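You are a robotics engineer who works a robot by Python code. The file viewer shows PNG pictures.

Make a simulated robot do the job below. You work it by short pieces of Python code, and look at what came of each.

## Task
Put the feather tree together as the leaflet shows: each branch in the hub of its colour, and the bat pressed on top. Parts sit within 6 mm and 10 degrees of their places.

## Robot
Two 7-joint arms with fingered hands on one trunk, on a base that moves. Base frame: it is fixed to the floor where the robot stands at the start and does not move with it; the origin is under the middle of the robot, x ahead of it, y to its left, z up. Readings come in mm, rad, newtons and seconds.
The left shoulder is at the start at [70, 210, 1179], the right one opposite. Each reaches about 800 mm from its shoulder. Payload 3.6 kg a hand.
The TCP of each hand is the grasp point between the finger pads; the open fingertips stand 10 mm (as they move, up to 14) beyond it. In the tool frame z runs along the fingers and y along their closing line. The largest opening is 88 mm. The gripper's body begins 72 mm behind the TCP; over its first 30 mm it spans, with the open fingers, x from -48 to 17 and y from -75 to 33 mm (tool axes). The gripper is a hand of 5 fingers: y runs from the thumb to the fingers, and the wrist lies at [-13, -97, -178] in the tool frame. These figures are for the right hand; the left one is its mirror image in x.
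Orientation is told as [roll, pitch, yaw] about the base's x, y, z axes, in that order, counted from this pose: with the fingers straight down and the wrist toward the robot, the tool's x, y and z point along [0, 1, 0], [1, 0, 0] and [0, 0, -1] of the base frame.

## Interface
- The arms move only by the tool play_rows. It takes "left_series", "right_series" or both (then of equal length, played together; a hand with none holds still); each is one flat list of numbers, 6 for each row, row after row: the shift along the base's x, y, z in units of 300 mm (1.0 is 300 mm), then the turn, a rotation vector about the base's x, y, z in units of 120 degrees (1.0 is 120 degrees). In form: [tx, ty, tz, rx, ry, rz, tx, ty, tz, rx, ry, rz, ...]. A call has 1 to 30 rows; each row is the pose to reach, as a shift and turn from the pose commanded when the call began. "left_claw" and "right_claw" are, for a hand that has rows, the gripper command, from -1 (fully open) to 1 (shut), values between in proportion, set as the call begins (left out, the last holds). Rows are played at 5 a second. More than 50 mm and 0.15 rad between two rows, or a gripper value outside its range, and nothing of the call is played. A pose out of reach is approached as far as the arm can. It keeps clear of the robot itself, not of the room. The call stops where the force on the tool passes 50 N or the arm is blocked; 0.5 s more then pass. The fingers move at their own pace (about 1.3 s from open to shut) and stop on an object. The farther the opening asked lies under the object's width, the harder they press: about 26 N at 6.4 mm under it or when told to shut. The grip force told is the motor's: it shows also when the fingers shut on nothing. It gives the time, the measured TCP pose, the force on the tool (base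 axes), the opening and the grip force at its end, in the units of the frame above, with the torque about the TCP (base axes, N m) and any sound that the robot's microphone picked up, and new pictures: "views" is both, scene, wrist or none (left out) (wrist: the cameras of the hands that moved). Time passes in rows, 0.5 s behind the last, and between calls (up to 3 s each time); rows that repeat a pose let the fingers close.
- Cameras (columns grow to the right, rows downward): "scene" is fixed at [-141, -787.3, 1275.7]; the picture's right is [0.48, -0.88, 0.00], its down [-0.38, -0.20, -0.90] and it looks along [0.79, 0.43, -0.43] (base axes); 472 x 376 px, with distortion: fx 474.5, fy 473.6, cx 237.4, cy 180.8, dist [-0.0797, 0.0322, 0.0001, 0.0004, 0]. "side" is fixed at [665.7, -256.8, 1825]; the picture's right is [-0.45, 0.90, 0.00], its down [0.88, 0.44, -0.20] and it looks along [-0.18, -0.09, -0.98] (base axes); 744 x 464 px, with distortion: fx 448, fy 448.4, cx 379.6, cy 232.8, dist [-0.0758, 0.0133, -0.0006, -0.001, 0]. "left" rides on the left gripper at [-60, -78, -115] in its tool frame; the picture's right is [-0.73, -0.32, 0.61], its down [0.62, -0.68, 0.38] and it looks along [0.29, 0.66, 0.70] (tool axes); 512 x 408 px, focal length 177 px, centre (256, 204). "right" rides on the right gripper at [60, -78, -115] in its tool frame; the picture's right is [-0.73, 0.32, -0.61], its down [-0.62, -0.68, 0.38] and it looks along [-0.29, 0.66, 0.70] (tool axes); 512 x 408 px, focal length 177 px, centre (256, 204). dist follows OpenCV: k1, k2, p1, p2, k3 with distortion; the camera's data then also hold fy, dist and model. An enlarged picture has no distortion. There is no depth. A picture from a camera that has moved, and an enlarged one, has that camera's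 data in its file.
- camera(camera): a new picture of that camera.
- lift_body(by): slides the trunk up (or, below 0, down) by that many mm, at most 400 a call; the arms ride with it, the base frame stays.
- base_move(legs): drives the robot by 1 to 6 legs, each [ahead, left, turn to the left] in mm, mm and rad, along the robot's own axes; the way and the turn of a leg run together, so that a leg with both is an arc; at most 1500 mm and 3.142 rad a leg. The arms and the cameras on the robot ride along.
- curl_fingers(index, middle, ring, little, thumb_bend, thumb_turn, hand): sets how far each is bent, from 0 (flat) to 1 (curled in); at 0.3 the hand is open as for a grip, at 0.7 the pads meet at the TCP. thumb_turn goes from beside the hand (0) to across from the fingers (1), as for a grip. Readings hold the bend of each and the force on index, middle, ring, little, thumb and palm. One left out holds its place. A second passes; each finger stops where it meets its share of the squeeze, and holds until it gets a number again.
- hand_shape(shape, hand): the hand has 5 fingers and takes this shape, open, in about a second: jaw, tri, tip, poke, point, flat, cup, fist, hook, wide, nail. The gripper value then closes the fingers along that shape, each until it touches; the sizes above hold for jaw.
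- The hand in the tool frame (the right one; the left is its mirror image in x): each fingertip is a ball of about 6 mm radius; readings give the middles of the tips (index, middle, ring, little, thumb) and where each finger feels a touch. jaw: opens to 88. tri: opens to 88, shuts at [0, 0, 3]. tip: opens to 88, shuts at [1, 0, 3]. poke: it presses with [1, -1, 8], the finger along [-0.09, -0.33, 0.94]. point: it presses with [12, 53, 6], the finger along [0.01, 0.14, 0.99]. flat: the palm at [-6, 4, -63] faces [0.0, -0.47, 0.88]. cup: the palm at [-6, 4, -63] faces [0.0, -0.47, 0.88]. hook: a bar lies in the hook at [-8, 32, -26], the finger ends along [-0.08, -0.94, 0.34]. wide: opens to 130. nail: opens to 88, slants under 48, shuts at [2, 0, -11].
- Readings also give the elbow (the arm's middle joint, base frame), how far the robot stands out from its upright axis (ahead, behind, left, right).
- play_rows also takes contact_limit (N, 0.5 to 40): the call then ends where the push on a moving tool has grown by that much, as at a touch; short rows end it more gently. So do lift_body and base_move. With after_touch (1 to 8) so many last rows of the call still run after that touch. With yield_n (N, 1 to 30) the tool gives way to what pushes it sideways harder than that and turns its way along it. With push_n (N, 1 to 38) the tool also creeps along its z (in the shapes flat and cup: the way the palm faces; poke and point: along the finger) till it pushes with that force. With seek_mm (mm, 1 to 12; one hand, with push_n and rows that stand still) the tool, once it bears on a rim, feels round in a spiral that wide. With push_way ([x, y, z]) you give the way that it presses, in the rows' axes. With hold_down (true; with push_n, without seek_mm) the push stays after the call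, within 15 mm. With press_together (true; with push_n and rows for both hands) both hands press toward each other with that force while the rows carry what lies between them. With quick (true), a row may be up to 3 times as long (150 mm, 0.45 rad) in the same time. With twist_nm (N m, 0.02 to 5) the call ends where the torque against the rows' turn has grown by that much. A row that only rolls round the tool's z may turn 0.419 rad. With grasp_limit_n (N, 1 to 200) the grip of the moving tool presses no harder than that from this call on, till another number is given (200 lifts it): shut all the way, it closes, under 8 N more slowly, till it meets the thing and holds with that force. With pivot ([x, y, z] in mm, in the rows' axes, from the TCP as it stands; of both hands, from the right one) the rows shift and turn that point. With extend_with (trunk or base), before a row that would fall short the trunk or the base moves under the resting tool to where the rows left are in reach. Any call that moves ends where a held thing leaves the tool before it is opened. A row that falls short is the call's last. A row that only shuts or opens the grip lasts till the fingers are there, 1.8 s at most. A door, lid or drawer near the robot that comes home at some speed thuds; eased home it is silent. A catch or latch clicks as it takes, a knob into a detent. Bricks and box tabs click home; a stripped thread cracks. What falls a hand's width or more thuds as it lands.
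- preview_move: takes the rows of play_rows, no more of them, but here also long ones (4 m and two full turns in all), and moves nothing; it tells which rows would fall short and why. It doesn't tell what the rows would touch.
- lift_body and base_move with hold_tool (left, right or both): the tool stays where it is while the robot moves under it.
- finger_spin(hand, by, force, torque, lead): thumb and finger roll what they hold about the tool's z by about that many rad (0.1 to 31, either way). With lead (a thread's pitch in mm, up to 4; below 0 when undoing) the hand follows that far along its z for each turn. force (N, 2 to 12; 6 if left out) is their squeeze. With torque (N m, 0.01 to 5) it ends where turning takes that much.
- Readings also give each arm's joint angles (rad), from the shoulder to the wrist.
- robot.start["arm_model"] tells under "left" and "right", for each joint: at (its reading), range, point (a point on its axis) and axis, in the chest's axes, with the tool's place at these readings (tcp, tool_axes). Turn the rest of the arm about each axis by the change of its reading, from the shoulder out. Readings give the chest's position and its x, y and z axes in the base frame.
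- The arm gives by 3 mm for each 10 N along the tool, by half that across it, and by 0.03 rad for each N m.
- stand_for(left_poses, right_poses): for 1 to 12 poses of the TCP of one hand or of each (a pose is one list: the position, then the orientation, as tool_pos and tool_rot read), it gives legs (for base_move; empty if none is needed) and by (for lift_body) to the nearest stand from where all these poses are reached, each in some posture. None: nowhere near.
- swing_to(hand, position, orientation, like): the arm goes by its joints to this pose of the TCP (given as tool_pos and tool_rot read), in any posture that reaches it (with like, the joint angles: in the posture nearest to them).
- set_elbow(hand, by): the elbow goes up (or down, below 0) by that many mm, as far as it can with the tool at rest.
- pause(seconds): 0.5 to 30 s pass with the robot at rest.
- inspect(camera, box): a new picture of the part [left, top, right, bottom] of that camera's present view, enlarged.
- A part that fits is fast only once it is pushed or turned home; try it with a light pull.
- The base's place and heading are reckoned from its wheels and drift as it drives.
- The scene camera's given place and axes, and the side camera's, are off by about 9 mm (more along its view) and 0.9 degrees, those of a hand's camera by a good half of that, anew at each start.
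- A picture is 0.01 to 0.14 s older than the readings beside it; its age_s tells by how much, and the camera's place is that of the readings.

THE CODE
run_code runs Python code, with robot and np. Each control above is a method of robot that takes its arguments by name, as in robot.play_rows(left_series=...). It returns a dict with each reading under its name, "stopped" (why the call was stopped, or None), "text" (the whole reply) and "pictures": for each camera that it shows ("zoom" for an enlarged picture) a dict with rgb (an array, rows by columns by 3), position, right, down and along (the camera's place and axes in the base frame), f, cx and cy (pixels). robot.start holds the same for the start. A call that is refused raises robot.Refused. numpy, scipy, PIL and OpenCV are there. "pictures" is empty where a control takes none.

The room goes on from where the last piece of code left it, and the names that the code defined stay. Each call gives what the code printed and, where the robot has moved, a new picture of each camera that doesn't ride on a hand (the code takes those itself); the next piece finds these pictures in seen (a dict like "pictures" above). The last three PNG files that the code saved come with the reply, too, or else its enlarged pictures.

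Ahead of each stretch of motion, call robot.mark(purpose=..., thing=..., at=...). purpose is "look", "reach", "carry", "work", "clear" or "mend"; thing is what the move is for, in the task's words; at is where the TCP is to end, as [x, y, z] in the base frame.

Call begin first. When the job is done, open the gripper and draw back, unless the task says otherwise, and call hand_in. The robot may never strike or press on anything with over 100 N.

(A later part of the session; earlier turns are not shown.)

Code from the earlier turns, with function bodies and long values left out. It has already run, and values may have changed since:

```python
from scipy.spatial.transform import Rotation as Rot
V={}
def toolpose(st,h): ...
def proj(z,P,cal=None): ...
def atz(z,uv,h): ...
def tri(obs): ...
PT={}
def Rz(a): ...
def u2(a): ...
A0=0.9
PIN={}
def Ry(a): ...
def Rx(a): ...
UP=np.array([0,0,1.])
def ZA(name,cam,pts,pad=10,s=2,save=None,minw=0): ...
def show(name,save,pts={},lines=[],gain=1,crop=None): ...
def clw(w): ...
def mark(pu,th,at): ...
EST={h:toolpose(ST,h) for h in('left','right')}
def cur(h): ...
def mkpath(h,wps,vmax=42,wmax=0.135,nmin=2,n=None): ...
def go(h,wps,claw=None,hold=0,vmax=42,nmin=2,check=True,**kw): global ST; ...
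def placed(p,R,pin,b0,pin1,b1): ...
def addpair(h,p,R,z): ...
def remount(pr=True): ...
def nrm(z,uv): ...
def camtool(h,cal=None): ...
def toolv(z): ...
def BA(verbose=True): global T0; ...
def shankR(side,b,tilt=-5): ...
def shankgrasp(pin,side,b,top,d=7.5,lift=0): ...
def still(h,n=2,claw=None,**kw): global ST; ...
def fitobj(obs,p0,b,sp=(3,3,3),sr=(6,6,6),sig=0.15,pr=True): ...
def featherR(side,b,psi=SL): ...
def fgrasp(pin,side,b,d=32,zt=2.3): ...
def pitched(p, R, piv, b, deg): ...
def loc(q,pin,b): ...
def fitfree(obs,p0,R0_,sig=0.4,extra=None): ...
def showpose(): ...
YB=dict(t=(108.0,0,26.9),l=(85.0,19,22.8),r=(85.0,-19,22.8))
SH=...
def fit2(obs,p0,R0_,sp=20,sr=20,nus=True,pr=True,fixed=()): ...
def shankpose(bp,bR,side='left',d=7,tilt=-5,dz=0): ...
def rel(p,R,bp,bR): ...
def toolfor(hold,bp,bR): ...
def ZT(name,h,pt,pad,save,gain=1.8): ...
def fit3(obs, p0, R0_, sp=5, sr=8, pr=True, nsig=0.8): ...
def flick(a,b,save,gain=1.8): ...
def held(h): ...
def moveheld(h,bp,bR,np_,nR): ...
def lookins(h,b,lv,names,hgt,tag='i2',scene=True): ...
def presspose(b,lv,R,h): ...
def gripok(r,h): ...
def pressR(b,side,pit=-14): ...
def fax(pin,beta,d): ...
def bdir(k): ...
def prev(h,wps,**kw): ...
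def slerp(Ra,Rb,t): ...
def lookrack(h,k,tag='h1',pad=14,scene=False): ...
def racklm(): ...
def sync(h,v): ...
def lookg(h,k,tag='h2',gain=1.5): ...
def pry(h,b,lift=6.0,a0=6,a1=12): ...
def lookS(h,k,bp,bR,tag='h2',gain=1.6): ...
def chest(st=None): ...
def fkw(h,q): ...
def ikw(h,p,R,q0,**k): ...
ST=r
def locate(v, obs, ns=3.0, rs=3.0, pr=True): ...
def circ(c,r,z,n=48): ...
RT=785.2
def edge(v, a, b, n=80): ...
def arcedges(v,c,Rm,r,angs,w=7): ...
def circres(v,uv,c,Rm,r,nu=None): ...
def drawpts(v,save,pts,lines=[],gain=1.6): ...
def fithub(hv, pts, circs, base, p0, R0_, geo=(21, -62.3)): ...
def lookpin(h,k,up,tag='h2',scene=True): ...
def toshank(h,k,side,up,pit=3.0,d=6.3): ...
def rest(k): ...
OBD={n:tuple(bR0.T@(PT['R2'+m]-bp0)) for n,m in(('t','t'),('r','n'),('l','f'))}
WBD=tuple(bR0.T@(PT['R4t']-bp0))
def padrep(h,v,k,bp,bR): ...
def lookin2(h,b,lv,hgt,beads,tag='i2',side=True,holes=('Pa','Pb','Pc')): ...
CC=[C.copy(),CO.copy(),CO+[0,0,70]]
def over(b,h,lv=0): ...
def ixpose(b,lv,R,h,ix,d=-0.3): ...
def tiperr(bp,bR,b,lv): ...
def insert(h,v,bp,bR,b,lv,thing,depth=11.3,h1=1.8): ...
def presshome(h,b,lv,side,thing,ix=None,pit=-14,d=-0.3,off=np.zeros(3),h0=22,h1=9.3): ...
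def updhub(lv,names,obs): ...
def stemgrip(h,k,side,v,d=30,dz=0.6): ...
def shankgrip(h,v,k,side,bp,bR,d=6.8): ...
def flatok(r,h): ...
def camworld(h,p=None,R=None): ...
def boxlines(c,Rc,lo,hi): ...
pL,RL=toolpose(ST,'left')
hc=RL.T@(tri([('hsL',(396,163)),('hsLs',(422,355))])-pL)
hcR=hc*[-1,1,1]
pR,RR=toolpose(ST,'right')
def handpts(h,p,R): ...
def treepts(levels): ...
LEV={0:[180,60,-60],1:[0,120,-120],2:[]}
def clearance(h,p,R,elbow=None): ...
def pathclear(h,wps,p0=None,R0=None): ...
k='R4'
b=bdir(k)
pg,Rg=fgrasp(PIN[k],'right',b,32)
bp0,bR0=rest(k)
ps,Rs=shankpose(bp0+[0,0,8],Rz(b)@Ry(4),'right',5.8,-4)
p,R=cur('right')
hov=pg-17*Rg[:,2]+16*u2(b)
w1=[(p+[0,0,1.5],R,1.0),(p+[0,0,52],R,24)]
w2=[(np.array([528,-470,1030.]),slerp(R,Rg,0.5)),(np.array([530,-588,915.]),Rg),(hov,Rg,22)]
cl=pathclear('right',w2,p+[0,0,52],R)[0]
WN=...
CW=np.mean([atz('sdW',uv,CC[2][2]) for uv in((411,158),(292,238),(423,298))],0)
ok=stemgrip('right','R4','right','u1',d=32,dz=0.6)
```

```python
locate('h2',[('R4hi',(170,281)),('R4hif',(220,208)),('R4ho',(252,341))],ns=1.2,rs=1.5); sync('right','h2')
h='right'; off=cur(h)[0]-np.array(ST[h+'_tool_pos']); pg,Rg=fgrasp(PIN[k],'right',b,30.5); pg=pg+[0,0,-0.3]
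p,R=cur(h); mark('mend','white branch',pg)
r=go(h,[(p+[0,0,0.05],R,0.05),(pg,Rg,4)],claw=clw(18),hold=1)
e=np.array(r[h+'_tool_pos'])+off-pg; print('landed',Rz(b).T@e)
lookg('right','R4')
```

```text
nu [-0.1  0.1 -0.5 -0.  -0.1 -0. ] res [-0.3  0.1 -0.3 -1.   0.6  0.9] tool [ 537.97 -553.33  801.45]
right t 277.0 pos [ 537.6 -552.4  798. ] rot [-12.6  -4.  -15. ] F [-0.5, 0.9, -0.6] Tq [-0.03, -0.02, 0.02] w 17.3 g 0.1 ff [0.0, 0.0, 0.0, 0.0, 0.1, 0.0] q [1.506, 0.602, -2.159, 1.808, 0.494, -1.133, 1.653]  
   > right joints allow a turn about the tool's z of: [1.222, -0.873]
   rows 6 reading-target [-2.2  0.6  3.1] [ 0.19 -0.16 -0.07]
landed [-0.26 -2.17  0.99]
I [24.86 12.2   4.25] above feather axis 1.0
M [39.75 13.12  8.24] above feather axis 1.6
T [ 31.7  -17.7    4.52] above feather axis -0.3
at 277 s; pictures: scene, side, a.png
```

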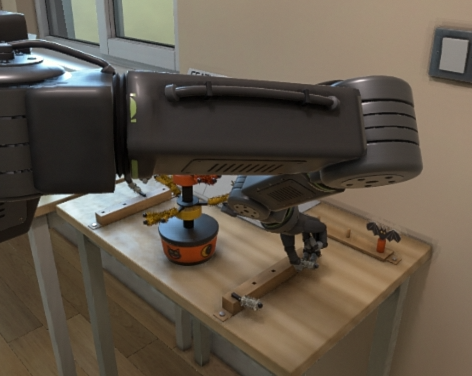

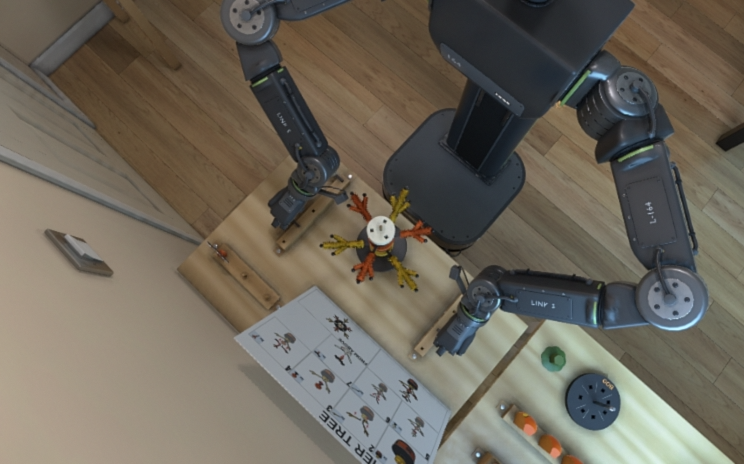

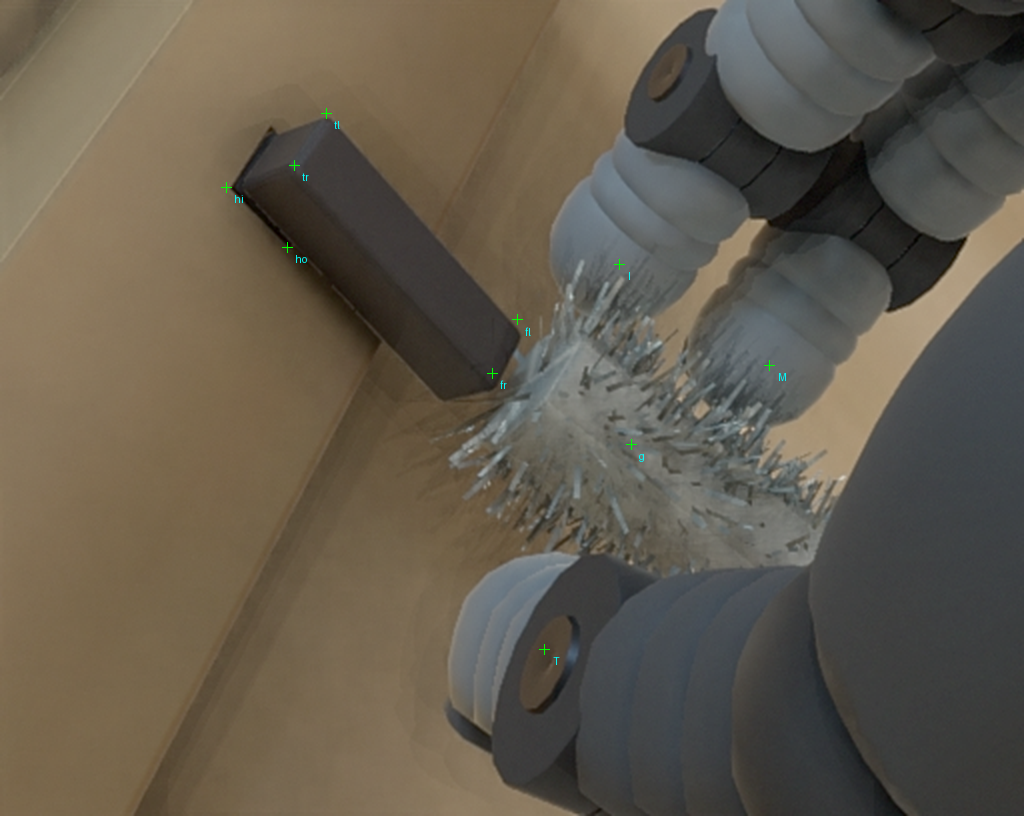

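```python
locate('h2',[('R4hi',(231,190)),('R4hif',(271,126)),('R4ho',(292,250))],ns=1.2,rs=1.5); sync('right','h2')
p,R=cur(h); p1=p+[0,0,-2.3]-1.5*u2(b)+1.5*u2(b+90); q0=np.array(ST[h+'_tool_pos'])
r=go(h,[(p1,R,1.5)],nmin=2); print('moved',Rz(b).T@(np.array(r[h+'_tool_pos'])-q0))
r=still(h,2,claw=1,grasp_limit_n=12); ok=gripok(r,h)
def pry(h,b,lift=6.0,a0=6,a1=12,out=1.3):
    p,R=cur(h); piv=p+R@[0,0,2.8]
    pa,Ra=pitched(p,R,piv,b,a0); pb,Rb=pitched(p,R,piv,b,a1)
    return go(h,[(pa+[0,0,0.5]+0.7*out*u2(b),Ra,0.5),(pb+[0,0,lift]+out*u2(b),Rb,2.0)],contact_limit=7)
if ok:
    mark('work','white branch',p1+[0,0,7])
    r=pry(h,b,lift=6.5); gripok(r,h)
lookpin('right',k,7)
```

```text
nu [-0.3 -0.2 -0.   0.  -0.1  0. ] res [-0.1 -0.1  0.1  0.2 -0.  -0.1] tool [ 538.08 -552.95  796.31]
right t 278.0 pos [ 540.7 -550.9  796.5] rot [-12.6  -4.  -15. ] F [-0.1, -0.7, 0.3] Tq [-0.03, -0.01, 0.02] w 17.3 g 0.0 ff [0.0, 0.1, 0.0, 0.0, 0.0, 0.0] q [1.501, 0.592, -2.154, 1.792, 0.499, -1.129, 1.649]  
   > right joints allow a turn about the tool's z of: [1.396, -0.873]
   rows 4 reading-target [0.8 1.  2.5] [ 0.19 -0.16 -0.07]
moved [-2.29  2.57 -1.5 ]
right t 279.4 pos [ 542.5 -551.7  795.3] rot [-12.6  -4.  -15. ] F [0.2, 0.5, 0.6] Tq [0.0, -0.01, -0.02] w 7.0 g 11.5 ff [4.9, 4.9, 0.0, 0.1, 10.2, 0.0] q [1.501, 0.588, -2.152, 1.791, 0.499, -1.131, 1.649]  
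   > right joints allow a turn about the tool's z of: [1.396, -0.873]
   tips [[7.2, 9.2, 2.9], [-6.9, 10.0, 3.1], [-21.3, -6.0, -50.1], [-29.8, -6.3, -55.9], [0.2, -7.5, 2.1]] touch [[7.3, 5.9, 2.3], [-9.0, 6.4, 2.5], None, None, [0.2, -4.0, 1.8]] meanF [-0.21, -0.08, 0.1]
touch-tip z [-0.6, -0.6, -0.3]
right t 281.4 pos [ 540.3 -553.5  802.3] rot [ -1.   -4.  -15.8] F [0.1, 0.8, -0.4] Tq [0.0, 0.0, 0.03] w 6.5 g 12.0 ff [5.1, 4.8, 0.0, 0.0, 10.0, 0.0] q [1.482, 0.726, -2.098, 1.833, 0.463, -0.946, 1.691]  
   > right joints allow a turn about the tool's z of: [2.094, -0.873]
   rows 8 reading-target [0.9 0.2 1.7] [-0.17  0.04 -0.01]
touch-tip z [-1.3, -2.4, -0.2]
at 281 s; pictures: scene, side, a.png, b.png
```

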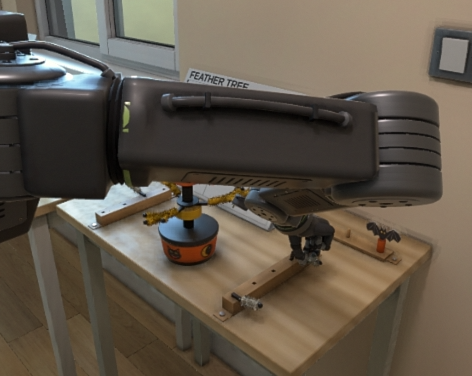

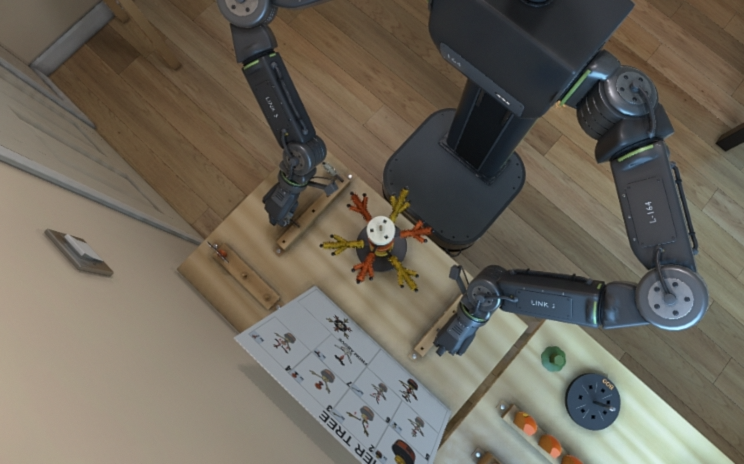

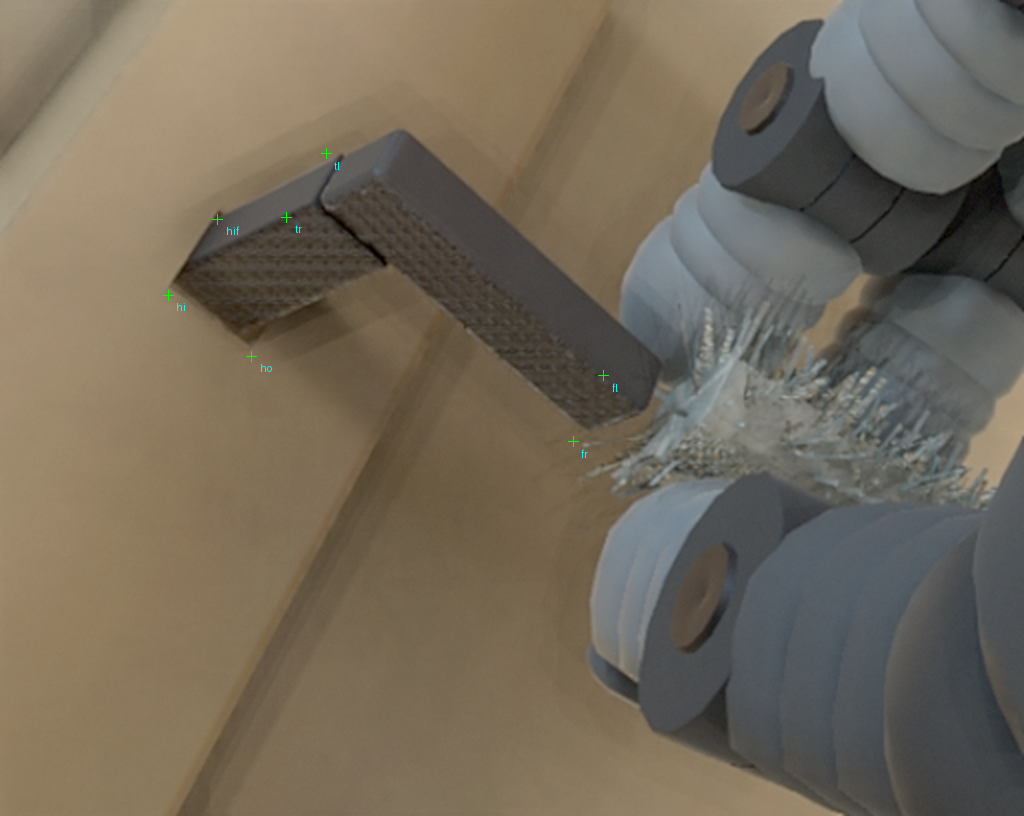

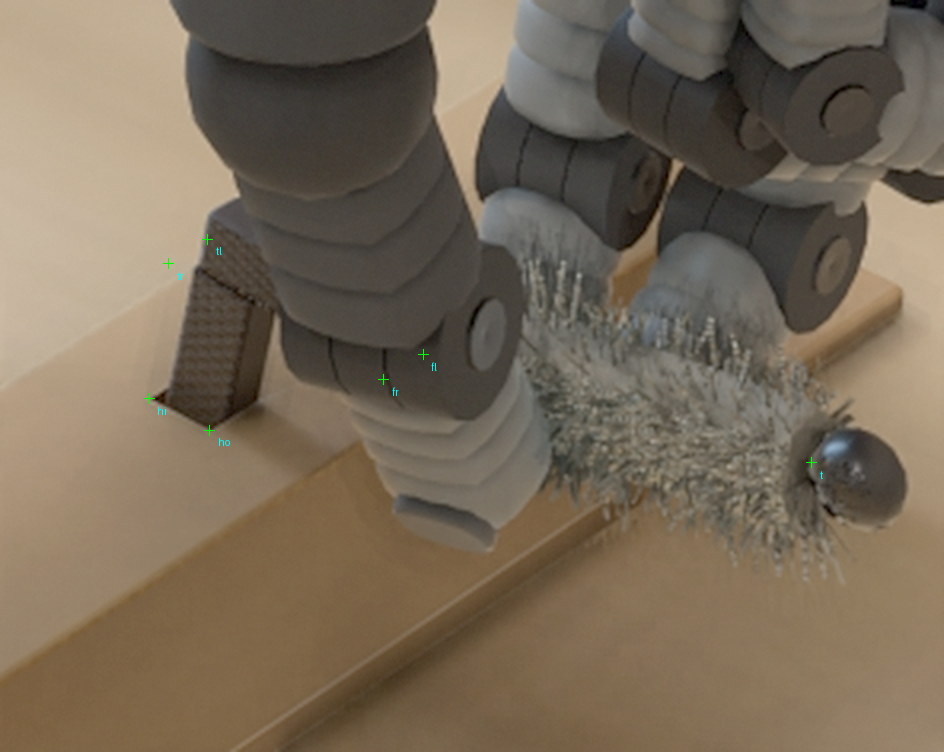

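```python
bp0,bR0=rest(k)
obs=[('h2','R4hi',(171,284),0.25),('h2','R4hif',(220,209),0.3),('h2','R4ho',(249,344),0.25),('h2','tl',(404,129),0.3),('h2','fl',(661,362),0.3),('h2','jl',(342,155)),('h2','jr',(319,201)),('h2','jor',(385,264)),('h2','bfr',(591,430),0.3),
('h2s','tr',(210,213),0.3),('h2s','jr',(199,267),0.3),('h2s','jor',(253,300),0.3),('h2s',WBD,(861,478),0.5)]
bp,bR=fit3(obs,bp0+[0,0,11],bR0@Ry(6)); print(loc(bp,bp0,b),'tip below rack top',RT-(bp+bR@SH['pt'])[2],'inner corner',RT-(bp+bR@[-2.75,0,-18.1])[2]); padrep('right','h2',k,bp,bR)
```

```text
origin [ 548.76 -526.5   800.23] tip [ 548.61 -524.    780.59] yaw,pitch(tip down),roll [-105.07    6.9    -2.29] narrow 0.69 sd [0.27 0.14 0.27 2.53 0.64 0.85] 
  res/sig [-0.7  0.1 -0.5 -0.1  0.6  0.4 -0.3  0.  -0.2 -0.1  1.1  0.5  0.2  0.4  0.5 -1.  -1.4 -0.1  0.3  0.5 -0.3  0.1 -0.9 -0.   0.  -0.6]
[ 2.08  1.26 11.56] tip below rack top 4.610543141258063 inner corner 2.59371062737398
raise [ 2.08  1.26 11.56]
I [21.8  9.   1.3]
M [35.8  9.5  3.1]
T [28.7 -8.5  1.6]
at 281 s; pictures: none, as the robot has not moved
```

```python
sync('right','h2')
p1,R1=moveheld('right',bp,bR,bp0+0.5*u2(b)+0.3*u2(b+90)+[0,0,7.0],Rz(b)@Ry(2.0)@Rx(-1.5)); p,R=cur('right'); print(Rz(b).T@(p1-p))
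r=go('right',[(p1,R1,1.2)],contact_limit=5); gripok(r,'right')
lookpin('right',k,7)
```

```text
[-1.75 -1.39 -2.1 ]
right t 283.3 pos [ 539.7 -551.7  800.8] rot [ -5.3  -4.9 -16.3] F [-0.7, -2.2, 2.1] Tq [0.03, 0.01, -0.01] w 6.6 g 12.1 ff [4.8, 5.5, 0.0, 0.1, 10.2, 0.0] q [1.482, 0.672, -2.124, 1.824, 0.447, -1.037, 1.71] STOP stopped in row 5 (right hand): the force on the tool changed by as much as was asked; the commanded pose now lies on the row's line, as far along as the tool got
   > right joints allow a turn about the tool's z of: [1.92, -0.873]
   > stopped in row 5 (right hand): the force on the tool changed by as much as was asked; the commanded pose now lies on the row's line, as far along as the tool got
   rows 5 reading-target [-0.3  0.5  2. ] [ 0.35 -0.15 -0.06]
touch-tip z [-0.6, -2.6, -1.1]
at 283 s; pictures: scene, side, a.png, b.png
```

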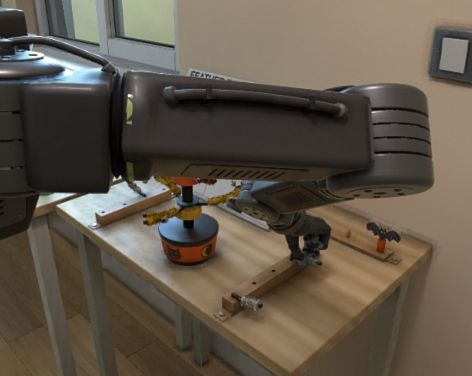

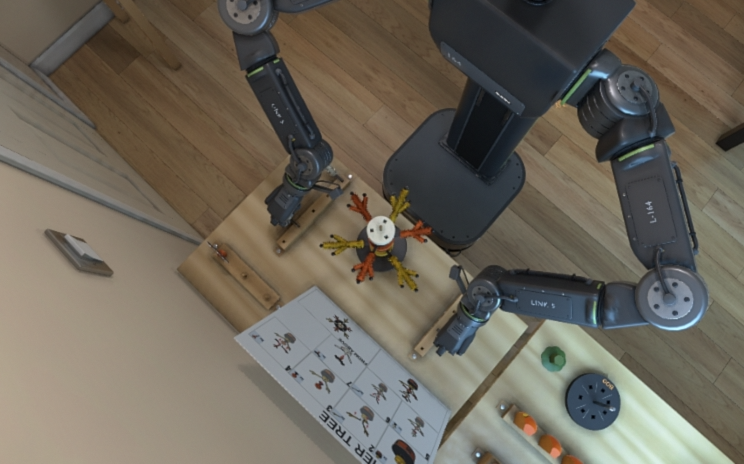

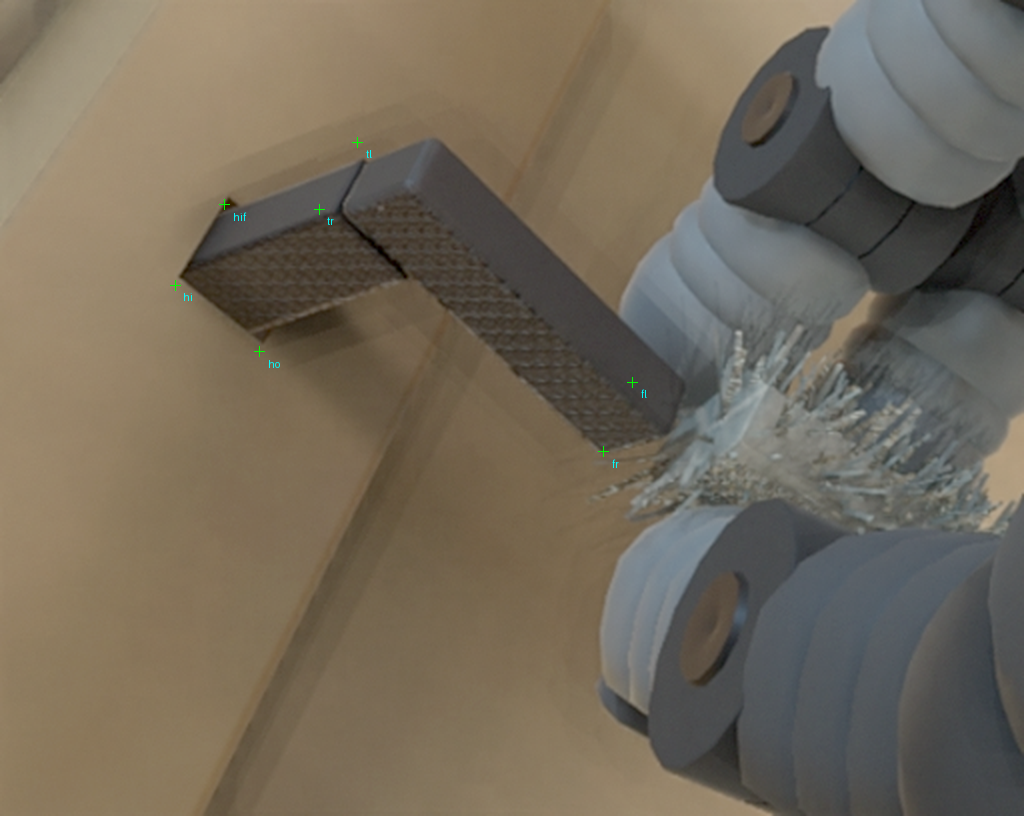

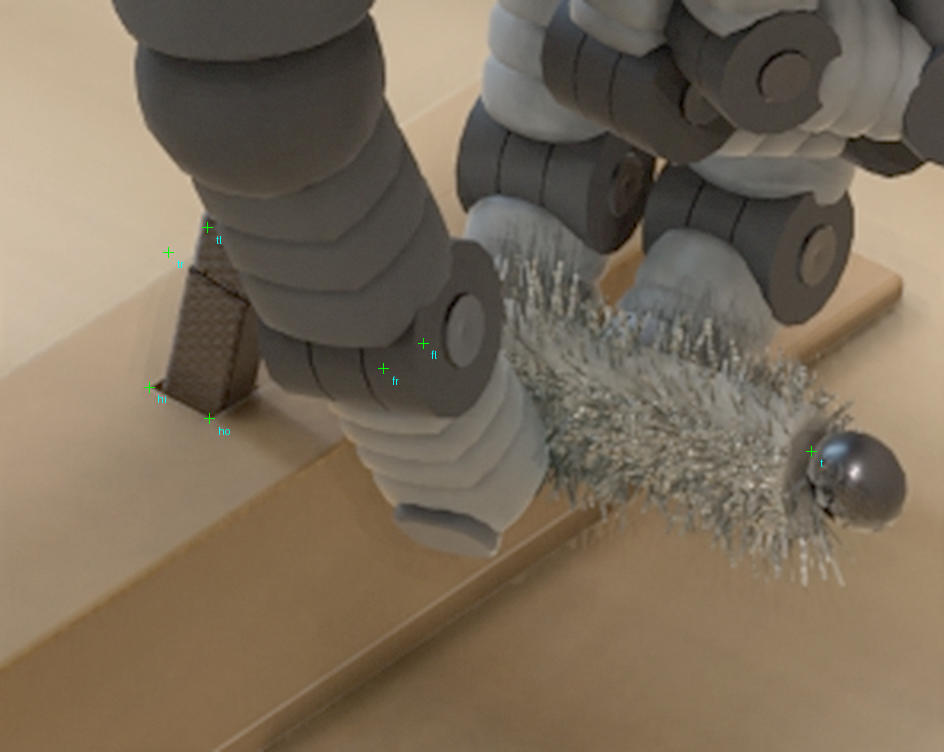

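```python
obs=[('h2','R4hi',(180,278),0.25),('h2','R4hif',(228,198),0.3),('h2','R4ho',(262,342),0.25),('h2','tl',(436,139),0.3),('h2','fl',(684,384),0.3),('h2','jl',(365,160)),('h2','jr',(341,211)),('h2','jor',(407,278)),('h2','bfr',(603,452),0.3),
('h2s','tr',(203,214),0.3),('h2s','jr',(192,267),0.3),('h2s','jor',(246,301),0.3),('h2s',WBD,(859,481),0.5)]
bp,bR=fit3(obs,bp,bR); print(loc(bp,bp0,b)); sync('right','h2')
pit=Rot.from_matrix(bR).as_euler('ZYX',degrees=True)[1]
bRg=Rz(b)@Ry(pit); ps,Rs=shankpose(bp+[0,0,0.6],bRg,'right',5.8,-4); p,R=cur('right'); print(clearance('right',ps,Rs))
mark('reach','white branch',ps)
r=go('right',[(p+[0,0,0.1],R,0.06),(ps,Rs,9)],claw=clw(18),hold=1)
lookpin('right',k,10.5)
```

```text
origin [ 548.05 -526.32  799.52] tip [ 548.29 -523.72  779.89] yaw,pitch(tip down),roll [-104.37    7.49   -1.2 ] narrow 0.72 sd [0.26 0.14 0.25 2.43 0.62 0.83] 
  res/sig [-0.4 -0.1 -0.1 -0.2  0.2  0.5 -0.3 -0.2 -0.1 -0.1  0.7  0.4  0.1  0.5  0.1 -0.8 -0.7  0.1  0.4  0.4 -0.1  0.  -0.6 -0.2 -0.1 -0.3]
[ 2.1   0.52 10.84]
(np.float64(27.3), 'cam', 'L1_-120')
right t 285.9 pos [ 545.6 -529.8  802. ] rot [  7.3  -3.7 -16.3] F [-0.8, -0.1, -0.7] Tq [0.0, 0.02, 0.01] w 19.2 g 0.1 ff [0.1, 0.1, 0.0, 0.0, 0.1, 0.0] q [1.429, 0.735, -2.051, 1.819, 0.429, -0.846, 1.766]  
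   > right joints allow a turn about the tool's z of: [2.443, -2.618]
   rows 7 reading-target [-0.7  2.3  0.6] [-0.09  0.28  0.05]
at 286 s; pictures: scene, side, a.png, b.png
```

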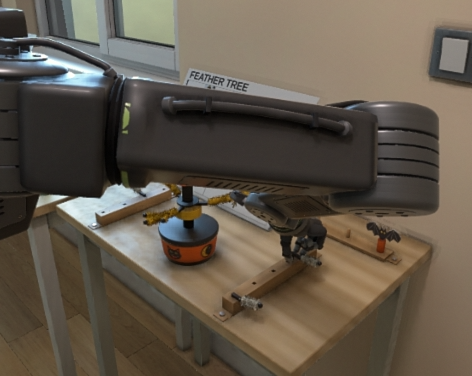

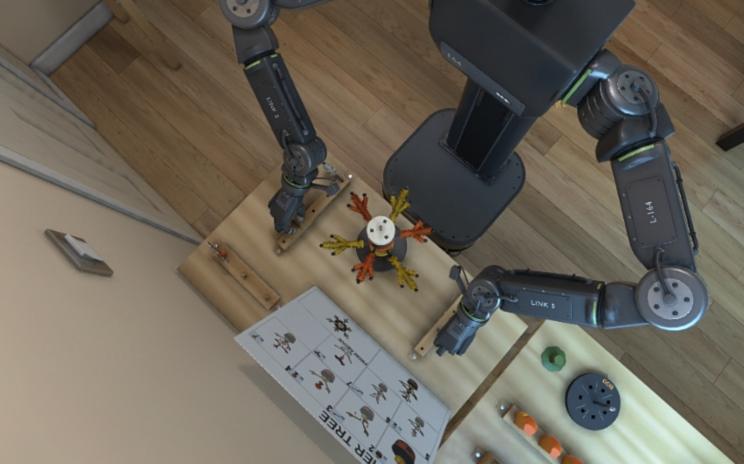

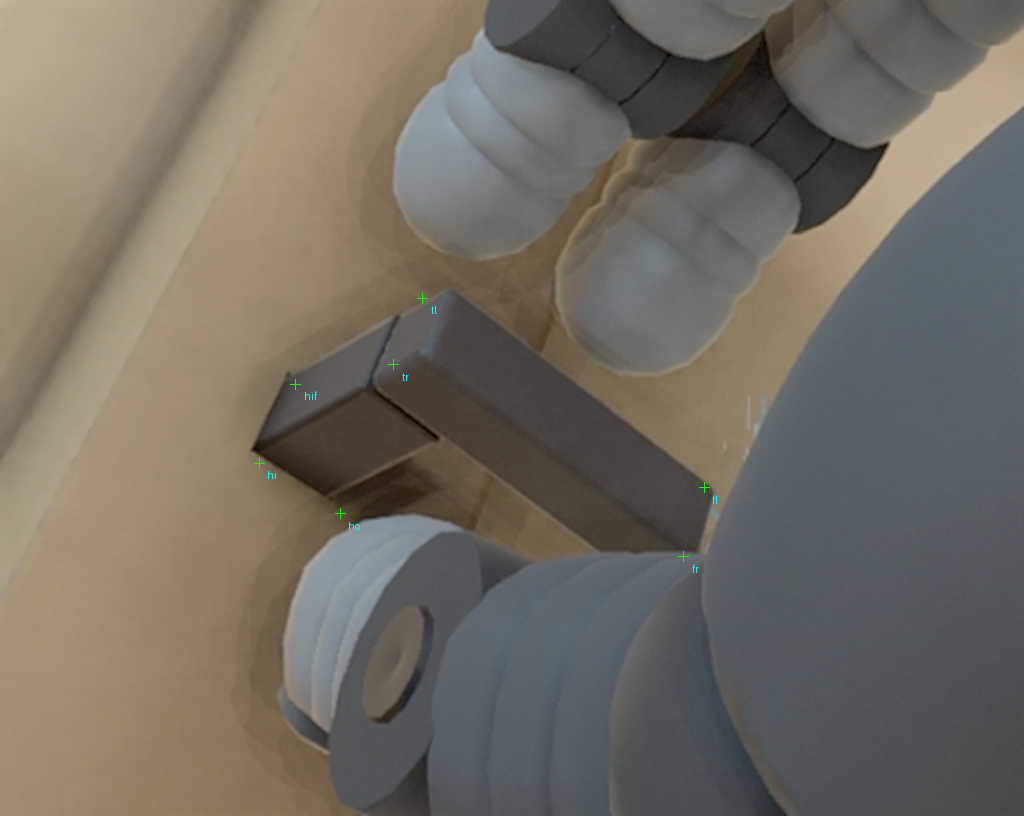

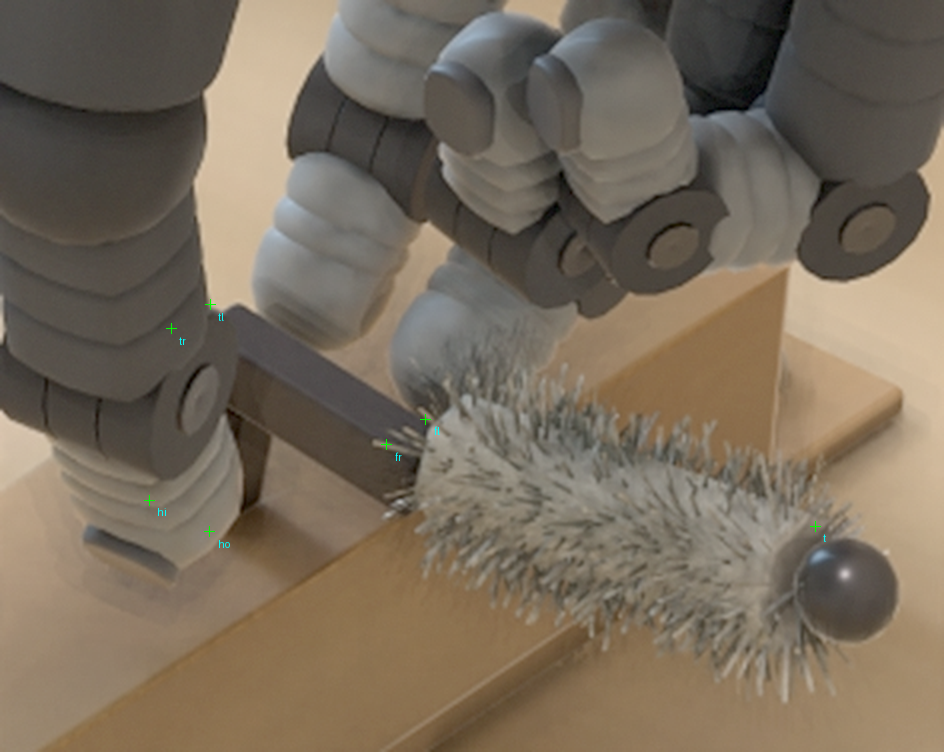

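```python
obs=[('h2','R4hi',(251,450),0.25),('h2','R4hif',(288,372),0.25),('h2','R4ho',(331,499),0.25),('h2','tl',(452,290)),('h2','tr',(423,354)),('h2','fl',(714,493),0.3),('h2','jl',(398,316)),('h2','jr',(371,385)),('h2','jor',(438,439)),
('h2s','tl',(238,305),0.3),('h2s',WBD,(847,590),0.3)]
bp,bR=fit2(obs,bp,bR,sp=5,sr=4); padrep('right','h2',k,bp,bR)
sync('right','h2'); ps,Rs=shankpose(bp+[0,0,0.6],bR,'right',5.8,-4); print(Rz(b).T@(ps-cur('right')[0]))
```

```text
origin [ 548.18 -526.16  799.64] yaw,pitch(tip down),roll [-106.15    6.85   -2.54] sd [0.26 0.18 0.35 1.71 0.5  0.59] 
  res/sig [-0.2  0.1 -0.2 -0.2  0.2  0.5 -0.3  0.1  0.5  0.4 -0.7 -0.5  0.5  0.6  0.1  0.3 -0.  -1.  -0.2  0.2 -0.3 -0.1]
raise [ 1.9   0.6  10.96]
I [-2.8 15.5 -0. ]
M [11.  14.6 -0.7]
T [  6.1 -15.2  -2.5]
[ 1.33 -0.02  1.8 ]
at 286 s; pictures: none, as the robot has not moved
```

```python
q0=np.array(ST[h+'_tool_pos'])
r=go(h,[(ps,Rs,1.5)],nmin=2,claw=clw(14)); print('moved',Rz(b).T@(np.array(r[h+'_tool_pos'])-q0))
r=still(h,3,claw=1,grasp_limit_n=10); ok=flatok(r,h)
if ok:
    p,R=cur(h); HOLD=rel(p,R,bp,bR)
    bo=-60+A0; pf,Rf=toolfor(HOLD,over(bo,7,2),Rz(bo))
    mark('carry','white branch',pf-[0,0,18])
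    r=go(h,[(p+[0,0,4]+0.3*u2(b),R,2.5),(p+[0,0,11]+u2(b),R,4)],contact_limit=6); ok=flatok(r,h)
lookpin('right',k,21)
```

```text
right t 286.9 pos [ 545.3 -531.6  803.3] rot [  6.6  -1.4 -16.2] F [0.0, 0.5, 0.1] Tq [0.02, -0.02, -0.01] w 14.1 g 0.1 ff [1.0, 0.5, 0.0, 0.0, 1.4, 0.0] q [1.456, 0.728, -2.061, 1.806, 0.513, -0.838, 1.717]  
   > right joints allow a turn about the tool's z of: [2.269, -2.443]
   rows 2 reading-target [-1.2  0.3  1.7] [-0.18  0.13  0.11]
moved [1.81 0.2  1.3 ]
right t 288.7 pos [ 545.4 -531.5  803.5] rot [  6.6  -1.4 -16.2] F [-0.1, 1.0, -0.2] Tq [0.0, 0.0, 0.02] w 0.8 g 10.1 ff [4.7, 4.1, 0.0, 0.1, 8.6, 0.1] q [1.456, 0.728, -2.061, 1.806, 0.513, -0.838, 1.717]  
   > right joints allow a turn about the tool's z of: [2.269, -2.443]
   tips [[7.4, 7.4, 2.7], [-7.6, 5.7, 2.9], [-19.6, -6.2, -52.4], [-30.3, -7.1, -56.7], [0.0, -5.2, 2.4]] touch [[6.5, 3.3, 3.1], [-7.1, 3.2, 3.2], None, None, [0.1, -0.9, 2.2]] meanF [0.19, -0.04, 0.03]
touch-tip [[-0.9, -4.1, 0.4], [0.5, -2.5, 0.3], [0.1, 4.3, -0.2]]
right t 290.1 pos [ 547.4 -533.   814.6] rot [  6.6  -1.4 -16.2] F [0.8, -0.1, 0.5] Tq [-0.02, 0.06, 0.01] w 0.7 g 9.8 ff [4.6, 4.1, 0.0, 0.1, 8.7, 0.1] q [1.48, 0.738, -2.056, 1.824, 0.545, -0.846, 1.695]  
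   > right joints allow a turn about the tool's z of: [2.094, -0.873]
   rows 5 reading-target [ 1.2 -0.1  2. ] [-0.18  0.13  0.11]
touch-tip [[0.1, -3.5, 0.0], [0.8, -2.6, -0.5], [-0.4, 4.8, 1.2]]
at 290 s; pictures: scene, side, a.png, b.png
```

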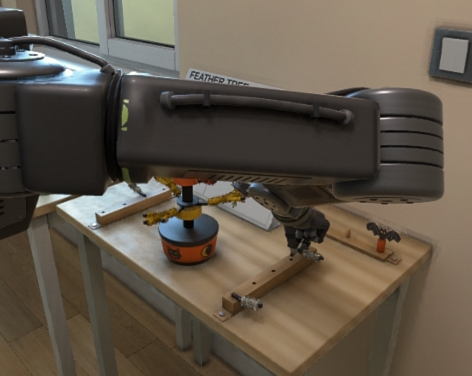

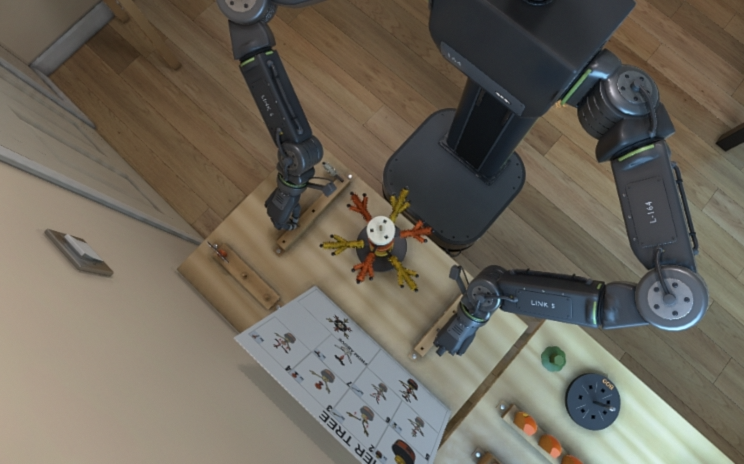

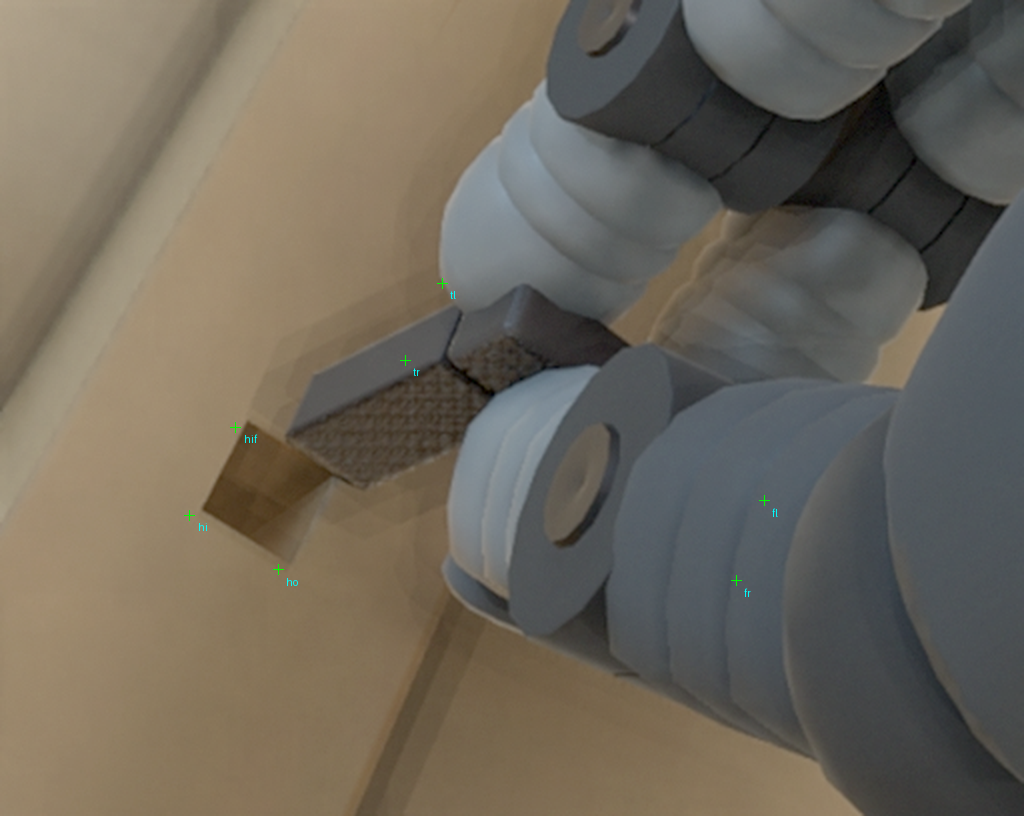

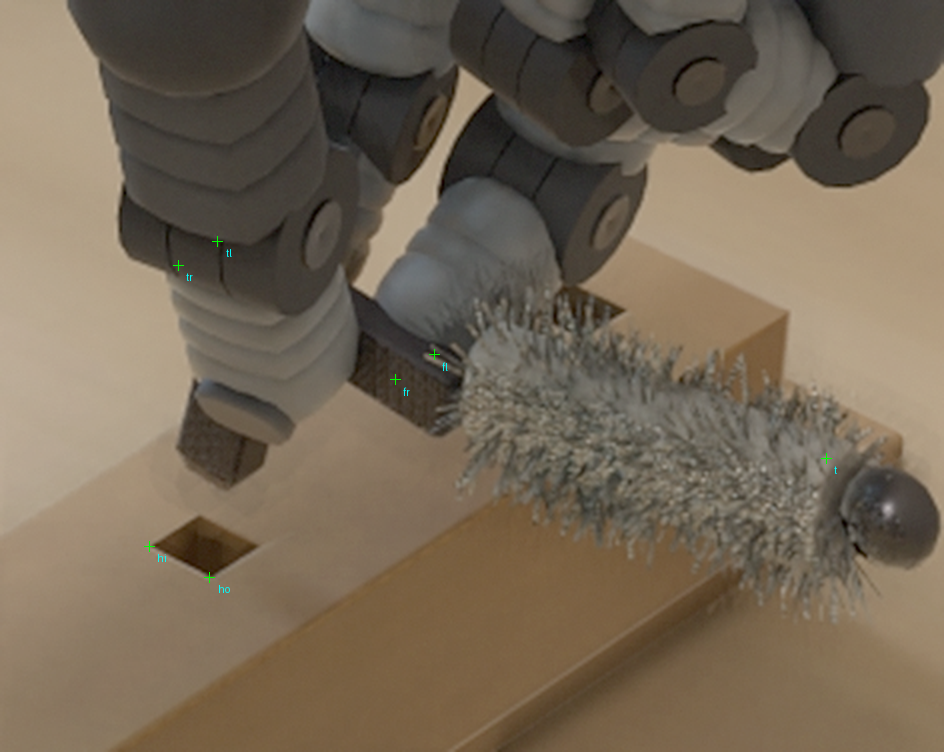

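```python
p,R=cur('right')
wps=[(p+[-1,-10,45],slerp(R,Rf,0.1),22),(np.array([545,-515,965.]),slerp(R,Rf,0.5),35),(np.array([532,-400,1046.]),slerp(R,Rf,0.92),35),(pf+[4,-10,9],Rf,25),(pf,Rf,10)]
cl=pathclear('right',wps); print(cl)
if cl[0]>3:
    r=go('right',wps,hold=1); flatok(r,'right')
    bq,bRq=lookin2('right',bo,2,7,[WBD],holes=('Qa','Qb','Qc'))
```

```text
(np.float64(18.4), 'finger', 'peg', [521.0, -346.0, 1034.0])
right t 293.5 pos [ 520.3 -344.9 1036.6] rot [ 0.  -4.  31.3] F [0.4, -0.5, -0.2] Tq [0.0, -0.02, 0.01] w 0.6 g 10.2 ff [4.8, 4.1, 0.0, 0.0, 8.8, 0.0] q [2.058, 0.492, -1.977, 2.04, 1.297, -0.712, 0.941]  
   > right joints allow a turn about the tool's z of: [2.094, -1.745]
   rows 16 reading-target [-0.5  1.1  2.7] [-0.02  0.04  0.14]
touch-tip [[-0.3, -4.1, 0.8], [0.1, -4.1, -0.3], [0.6, 5.4, 0.7]]
at 294 s; pictures: scene, side, a.png, b.png, c.png
```

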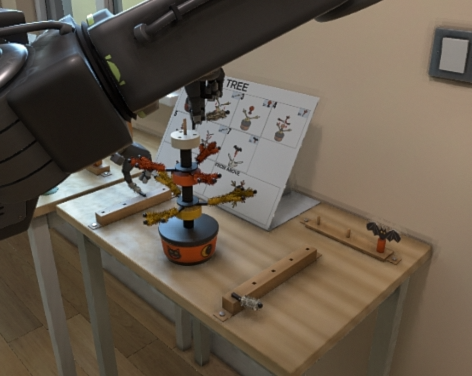

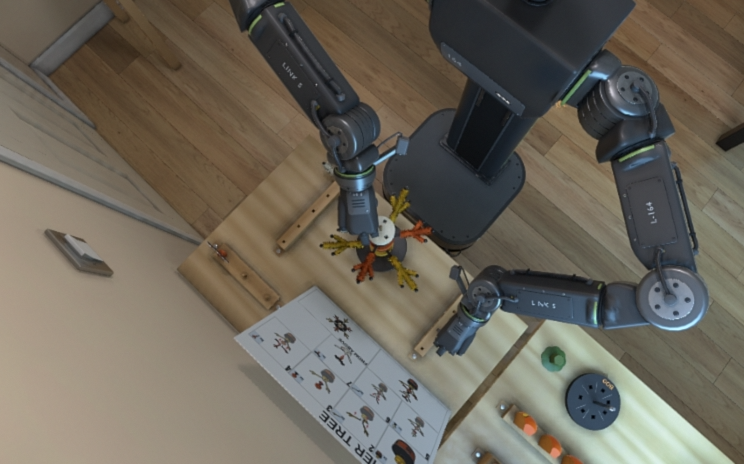

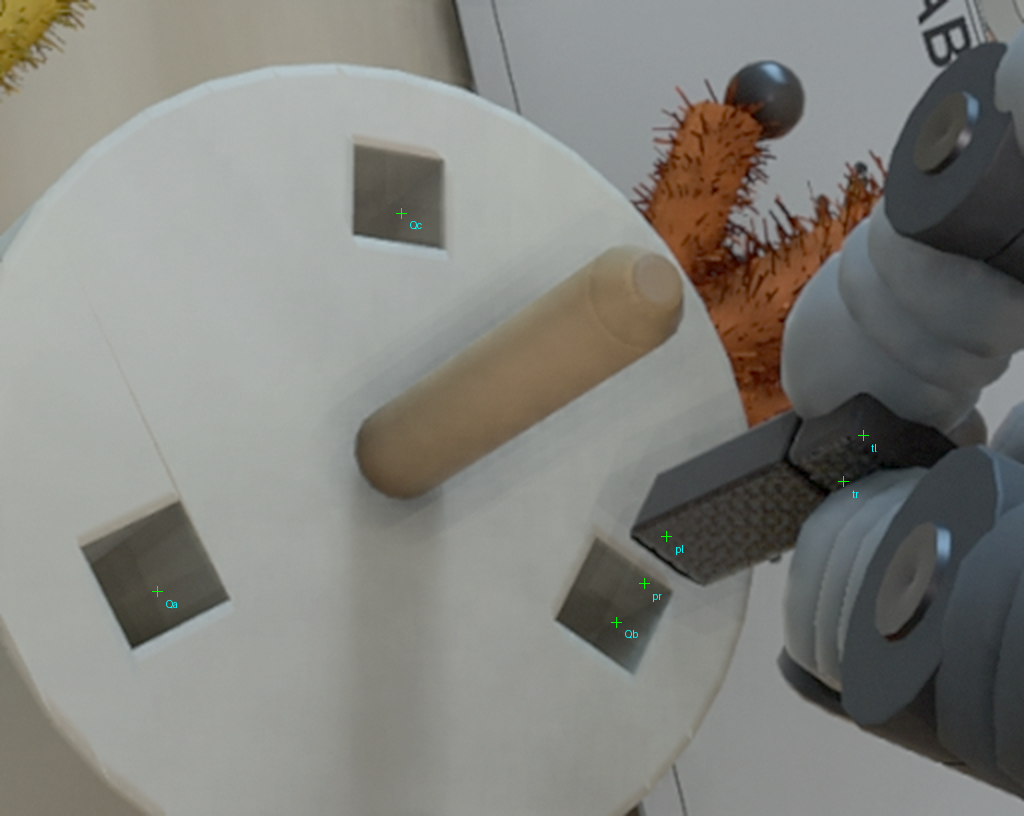

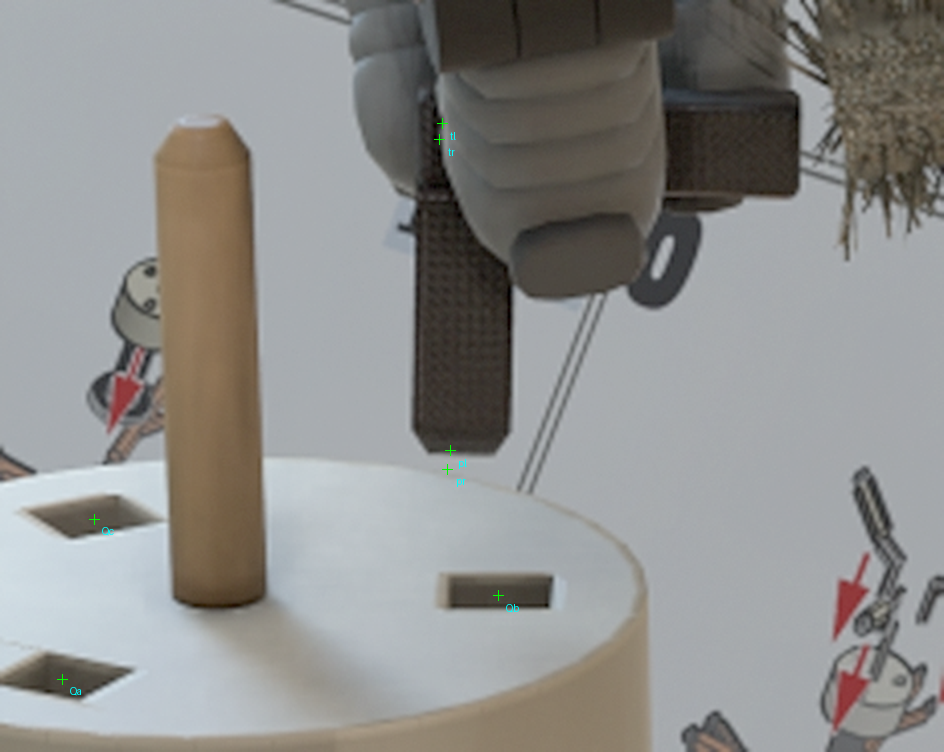

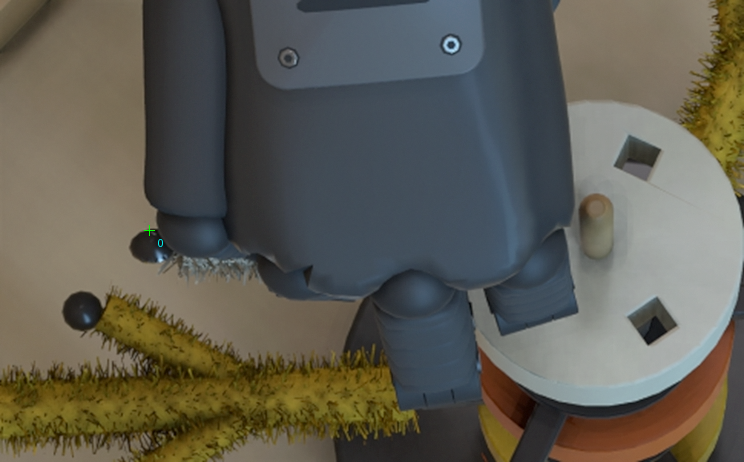

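```python
updhub(2,WN,{'Qa':[('sdW',(411,158)),('i2s',(64,677))],'Qb':[('sdW',(292,238)),('i2s',(499,592))],'Qc':[('sdW',(423,298)),('i2s',(93,516))]}); CW=CC[2].copy()
obs=[('i2','Qa',(155.5,573),0.25),('i2','Qb',(615,603),0.25),('i2','Qc',(399,197),0.25),('i2','tl',(863,393),0.5),('i2','jl',(799,417),0.3),('i2','jr',(785,461),0.3),('i2','jor',(828,497),0.3),('i2','pl',(659,474)),('i2','pr',(631,532)),('i2','por',(704,586)),
('i2s','pr',(412,430),0.3),('i2s','por',(511,431),0.3),('i2s','cr',(426,453),0.3),('i2s','cor',(497,454),0.3),('i2s','jr',(417,197),0.4),('i2s','bfr',(798,196),0.4),('i2t',WBD,(151,246),1.0)]
bp,bR=fit3(obs,bq,bRq); print(tiperr(bp,bR,bo,2),bo)
```

```text
hub 2 shift [0.04 0.01 0.19] {'Qa': array([ 0.1,  0. , -0.1]), 'Qb': array([ 0., -0.,  0.]), 'Qc': array([-0.1, -0. ,  0. ])}
origin [ 517.51 -339.51 1033.27] tip [ 517.69 -338.8  1013.48] yaw,pitch(tip down),roll [-56.67   1.44   1.56] narrow 0.71 sd [0.3  0.2  0.18 0.8  0.54 0.94] 
  res/sig [-0.4 -0.5 -1.   0.4 -0.7  0.2 -0.6 -1.   0.6 -1.7 -1.1  0.4  4.3  3.5 -0.5  1.1  0.5 -0.2 -0.3 -1.8  0.7  0.7 -0.9  0.6  0.8  0.7 -0.9  0.6 -0.3
 -0.9 -1.9 -0.5  1.1 -0.6]
[-2.04  0.87  8.89] -58.79707449802108
at 294 s; pictures: none, as the robot has not moved
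```

```python
sync('right','i2'); p,R=moveheld('right',bp,bR,over(bo,2.4,2),Rz(bo))
r=go('right',[(p,R,3)])
bq,bRq=lookin2('right',bo,2,2.4,[],side=False,holes=('Qa','Qb','Qc'))
```

```text
right t 294.7 pos [ 520.4 -346.4 1030.3] rot [-1.5 -2.5 29. ] F [0.3, 0.6, 0.1] Tq [0.0, -0.01, 0.01] w 0.6 g 9.9 ff [4.7, 4.0, 0.0, 0.0, 8.8, 0.1] q [2.072, 0.457, -2.002, 2.037, 1.274, -0.744, 1.005]  
   > right joints allow a turn about the tool's z of: [1.92, -1.92]
   rows 4 reading-target [-0.4  0.2  0.2] [ 0.02 -0.02 -0.13]
at 295 s; pictures: scene, side, a.png, b.png
```

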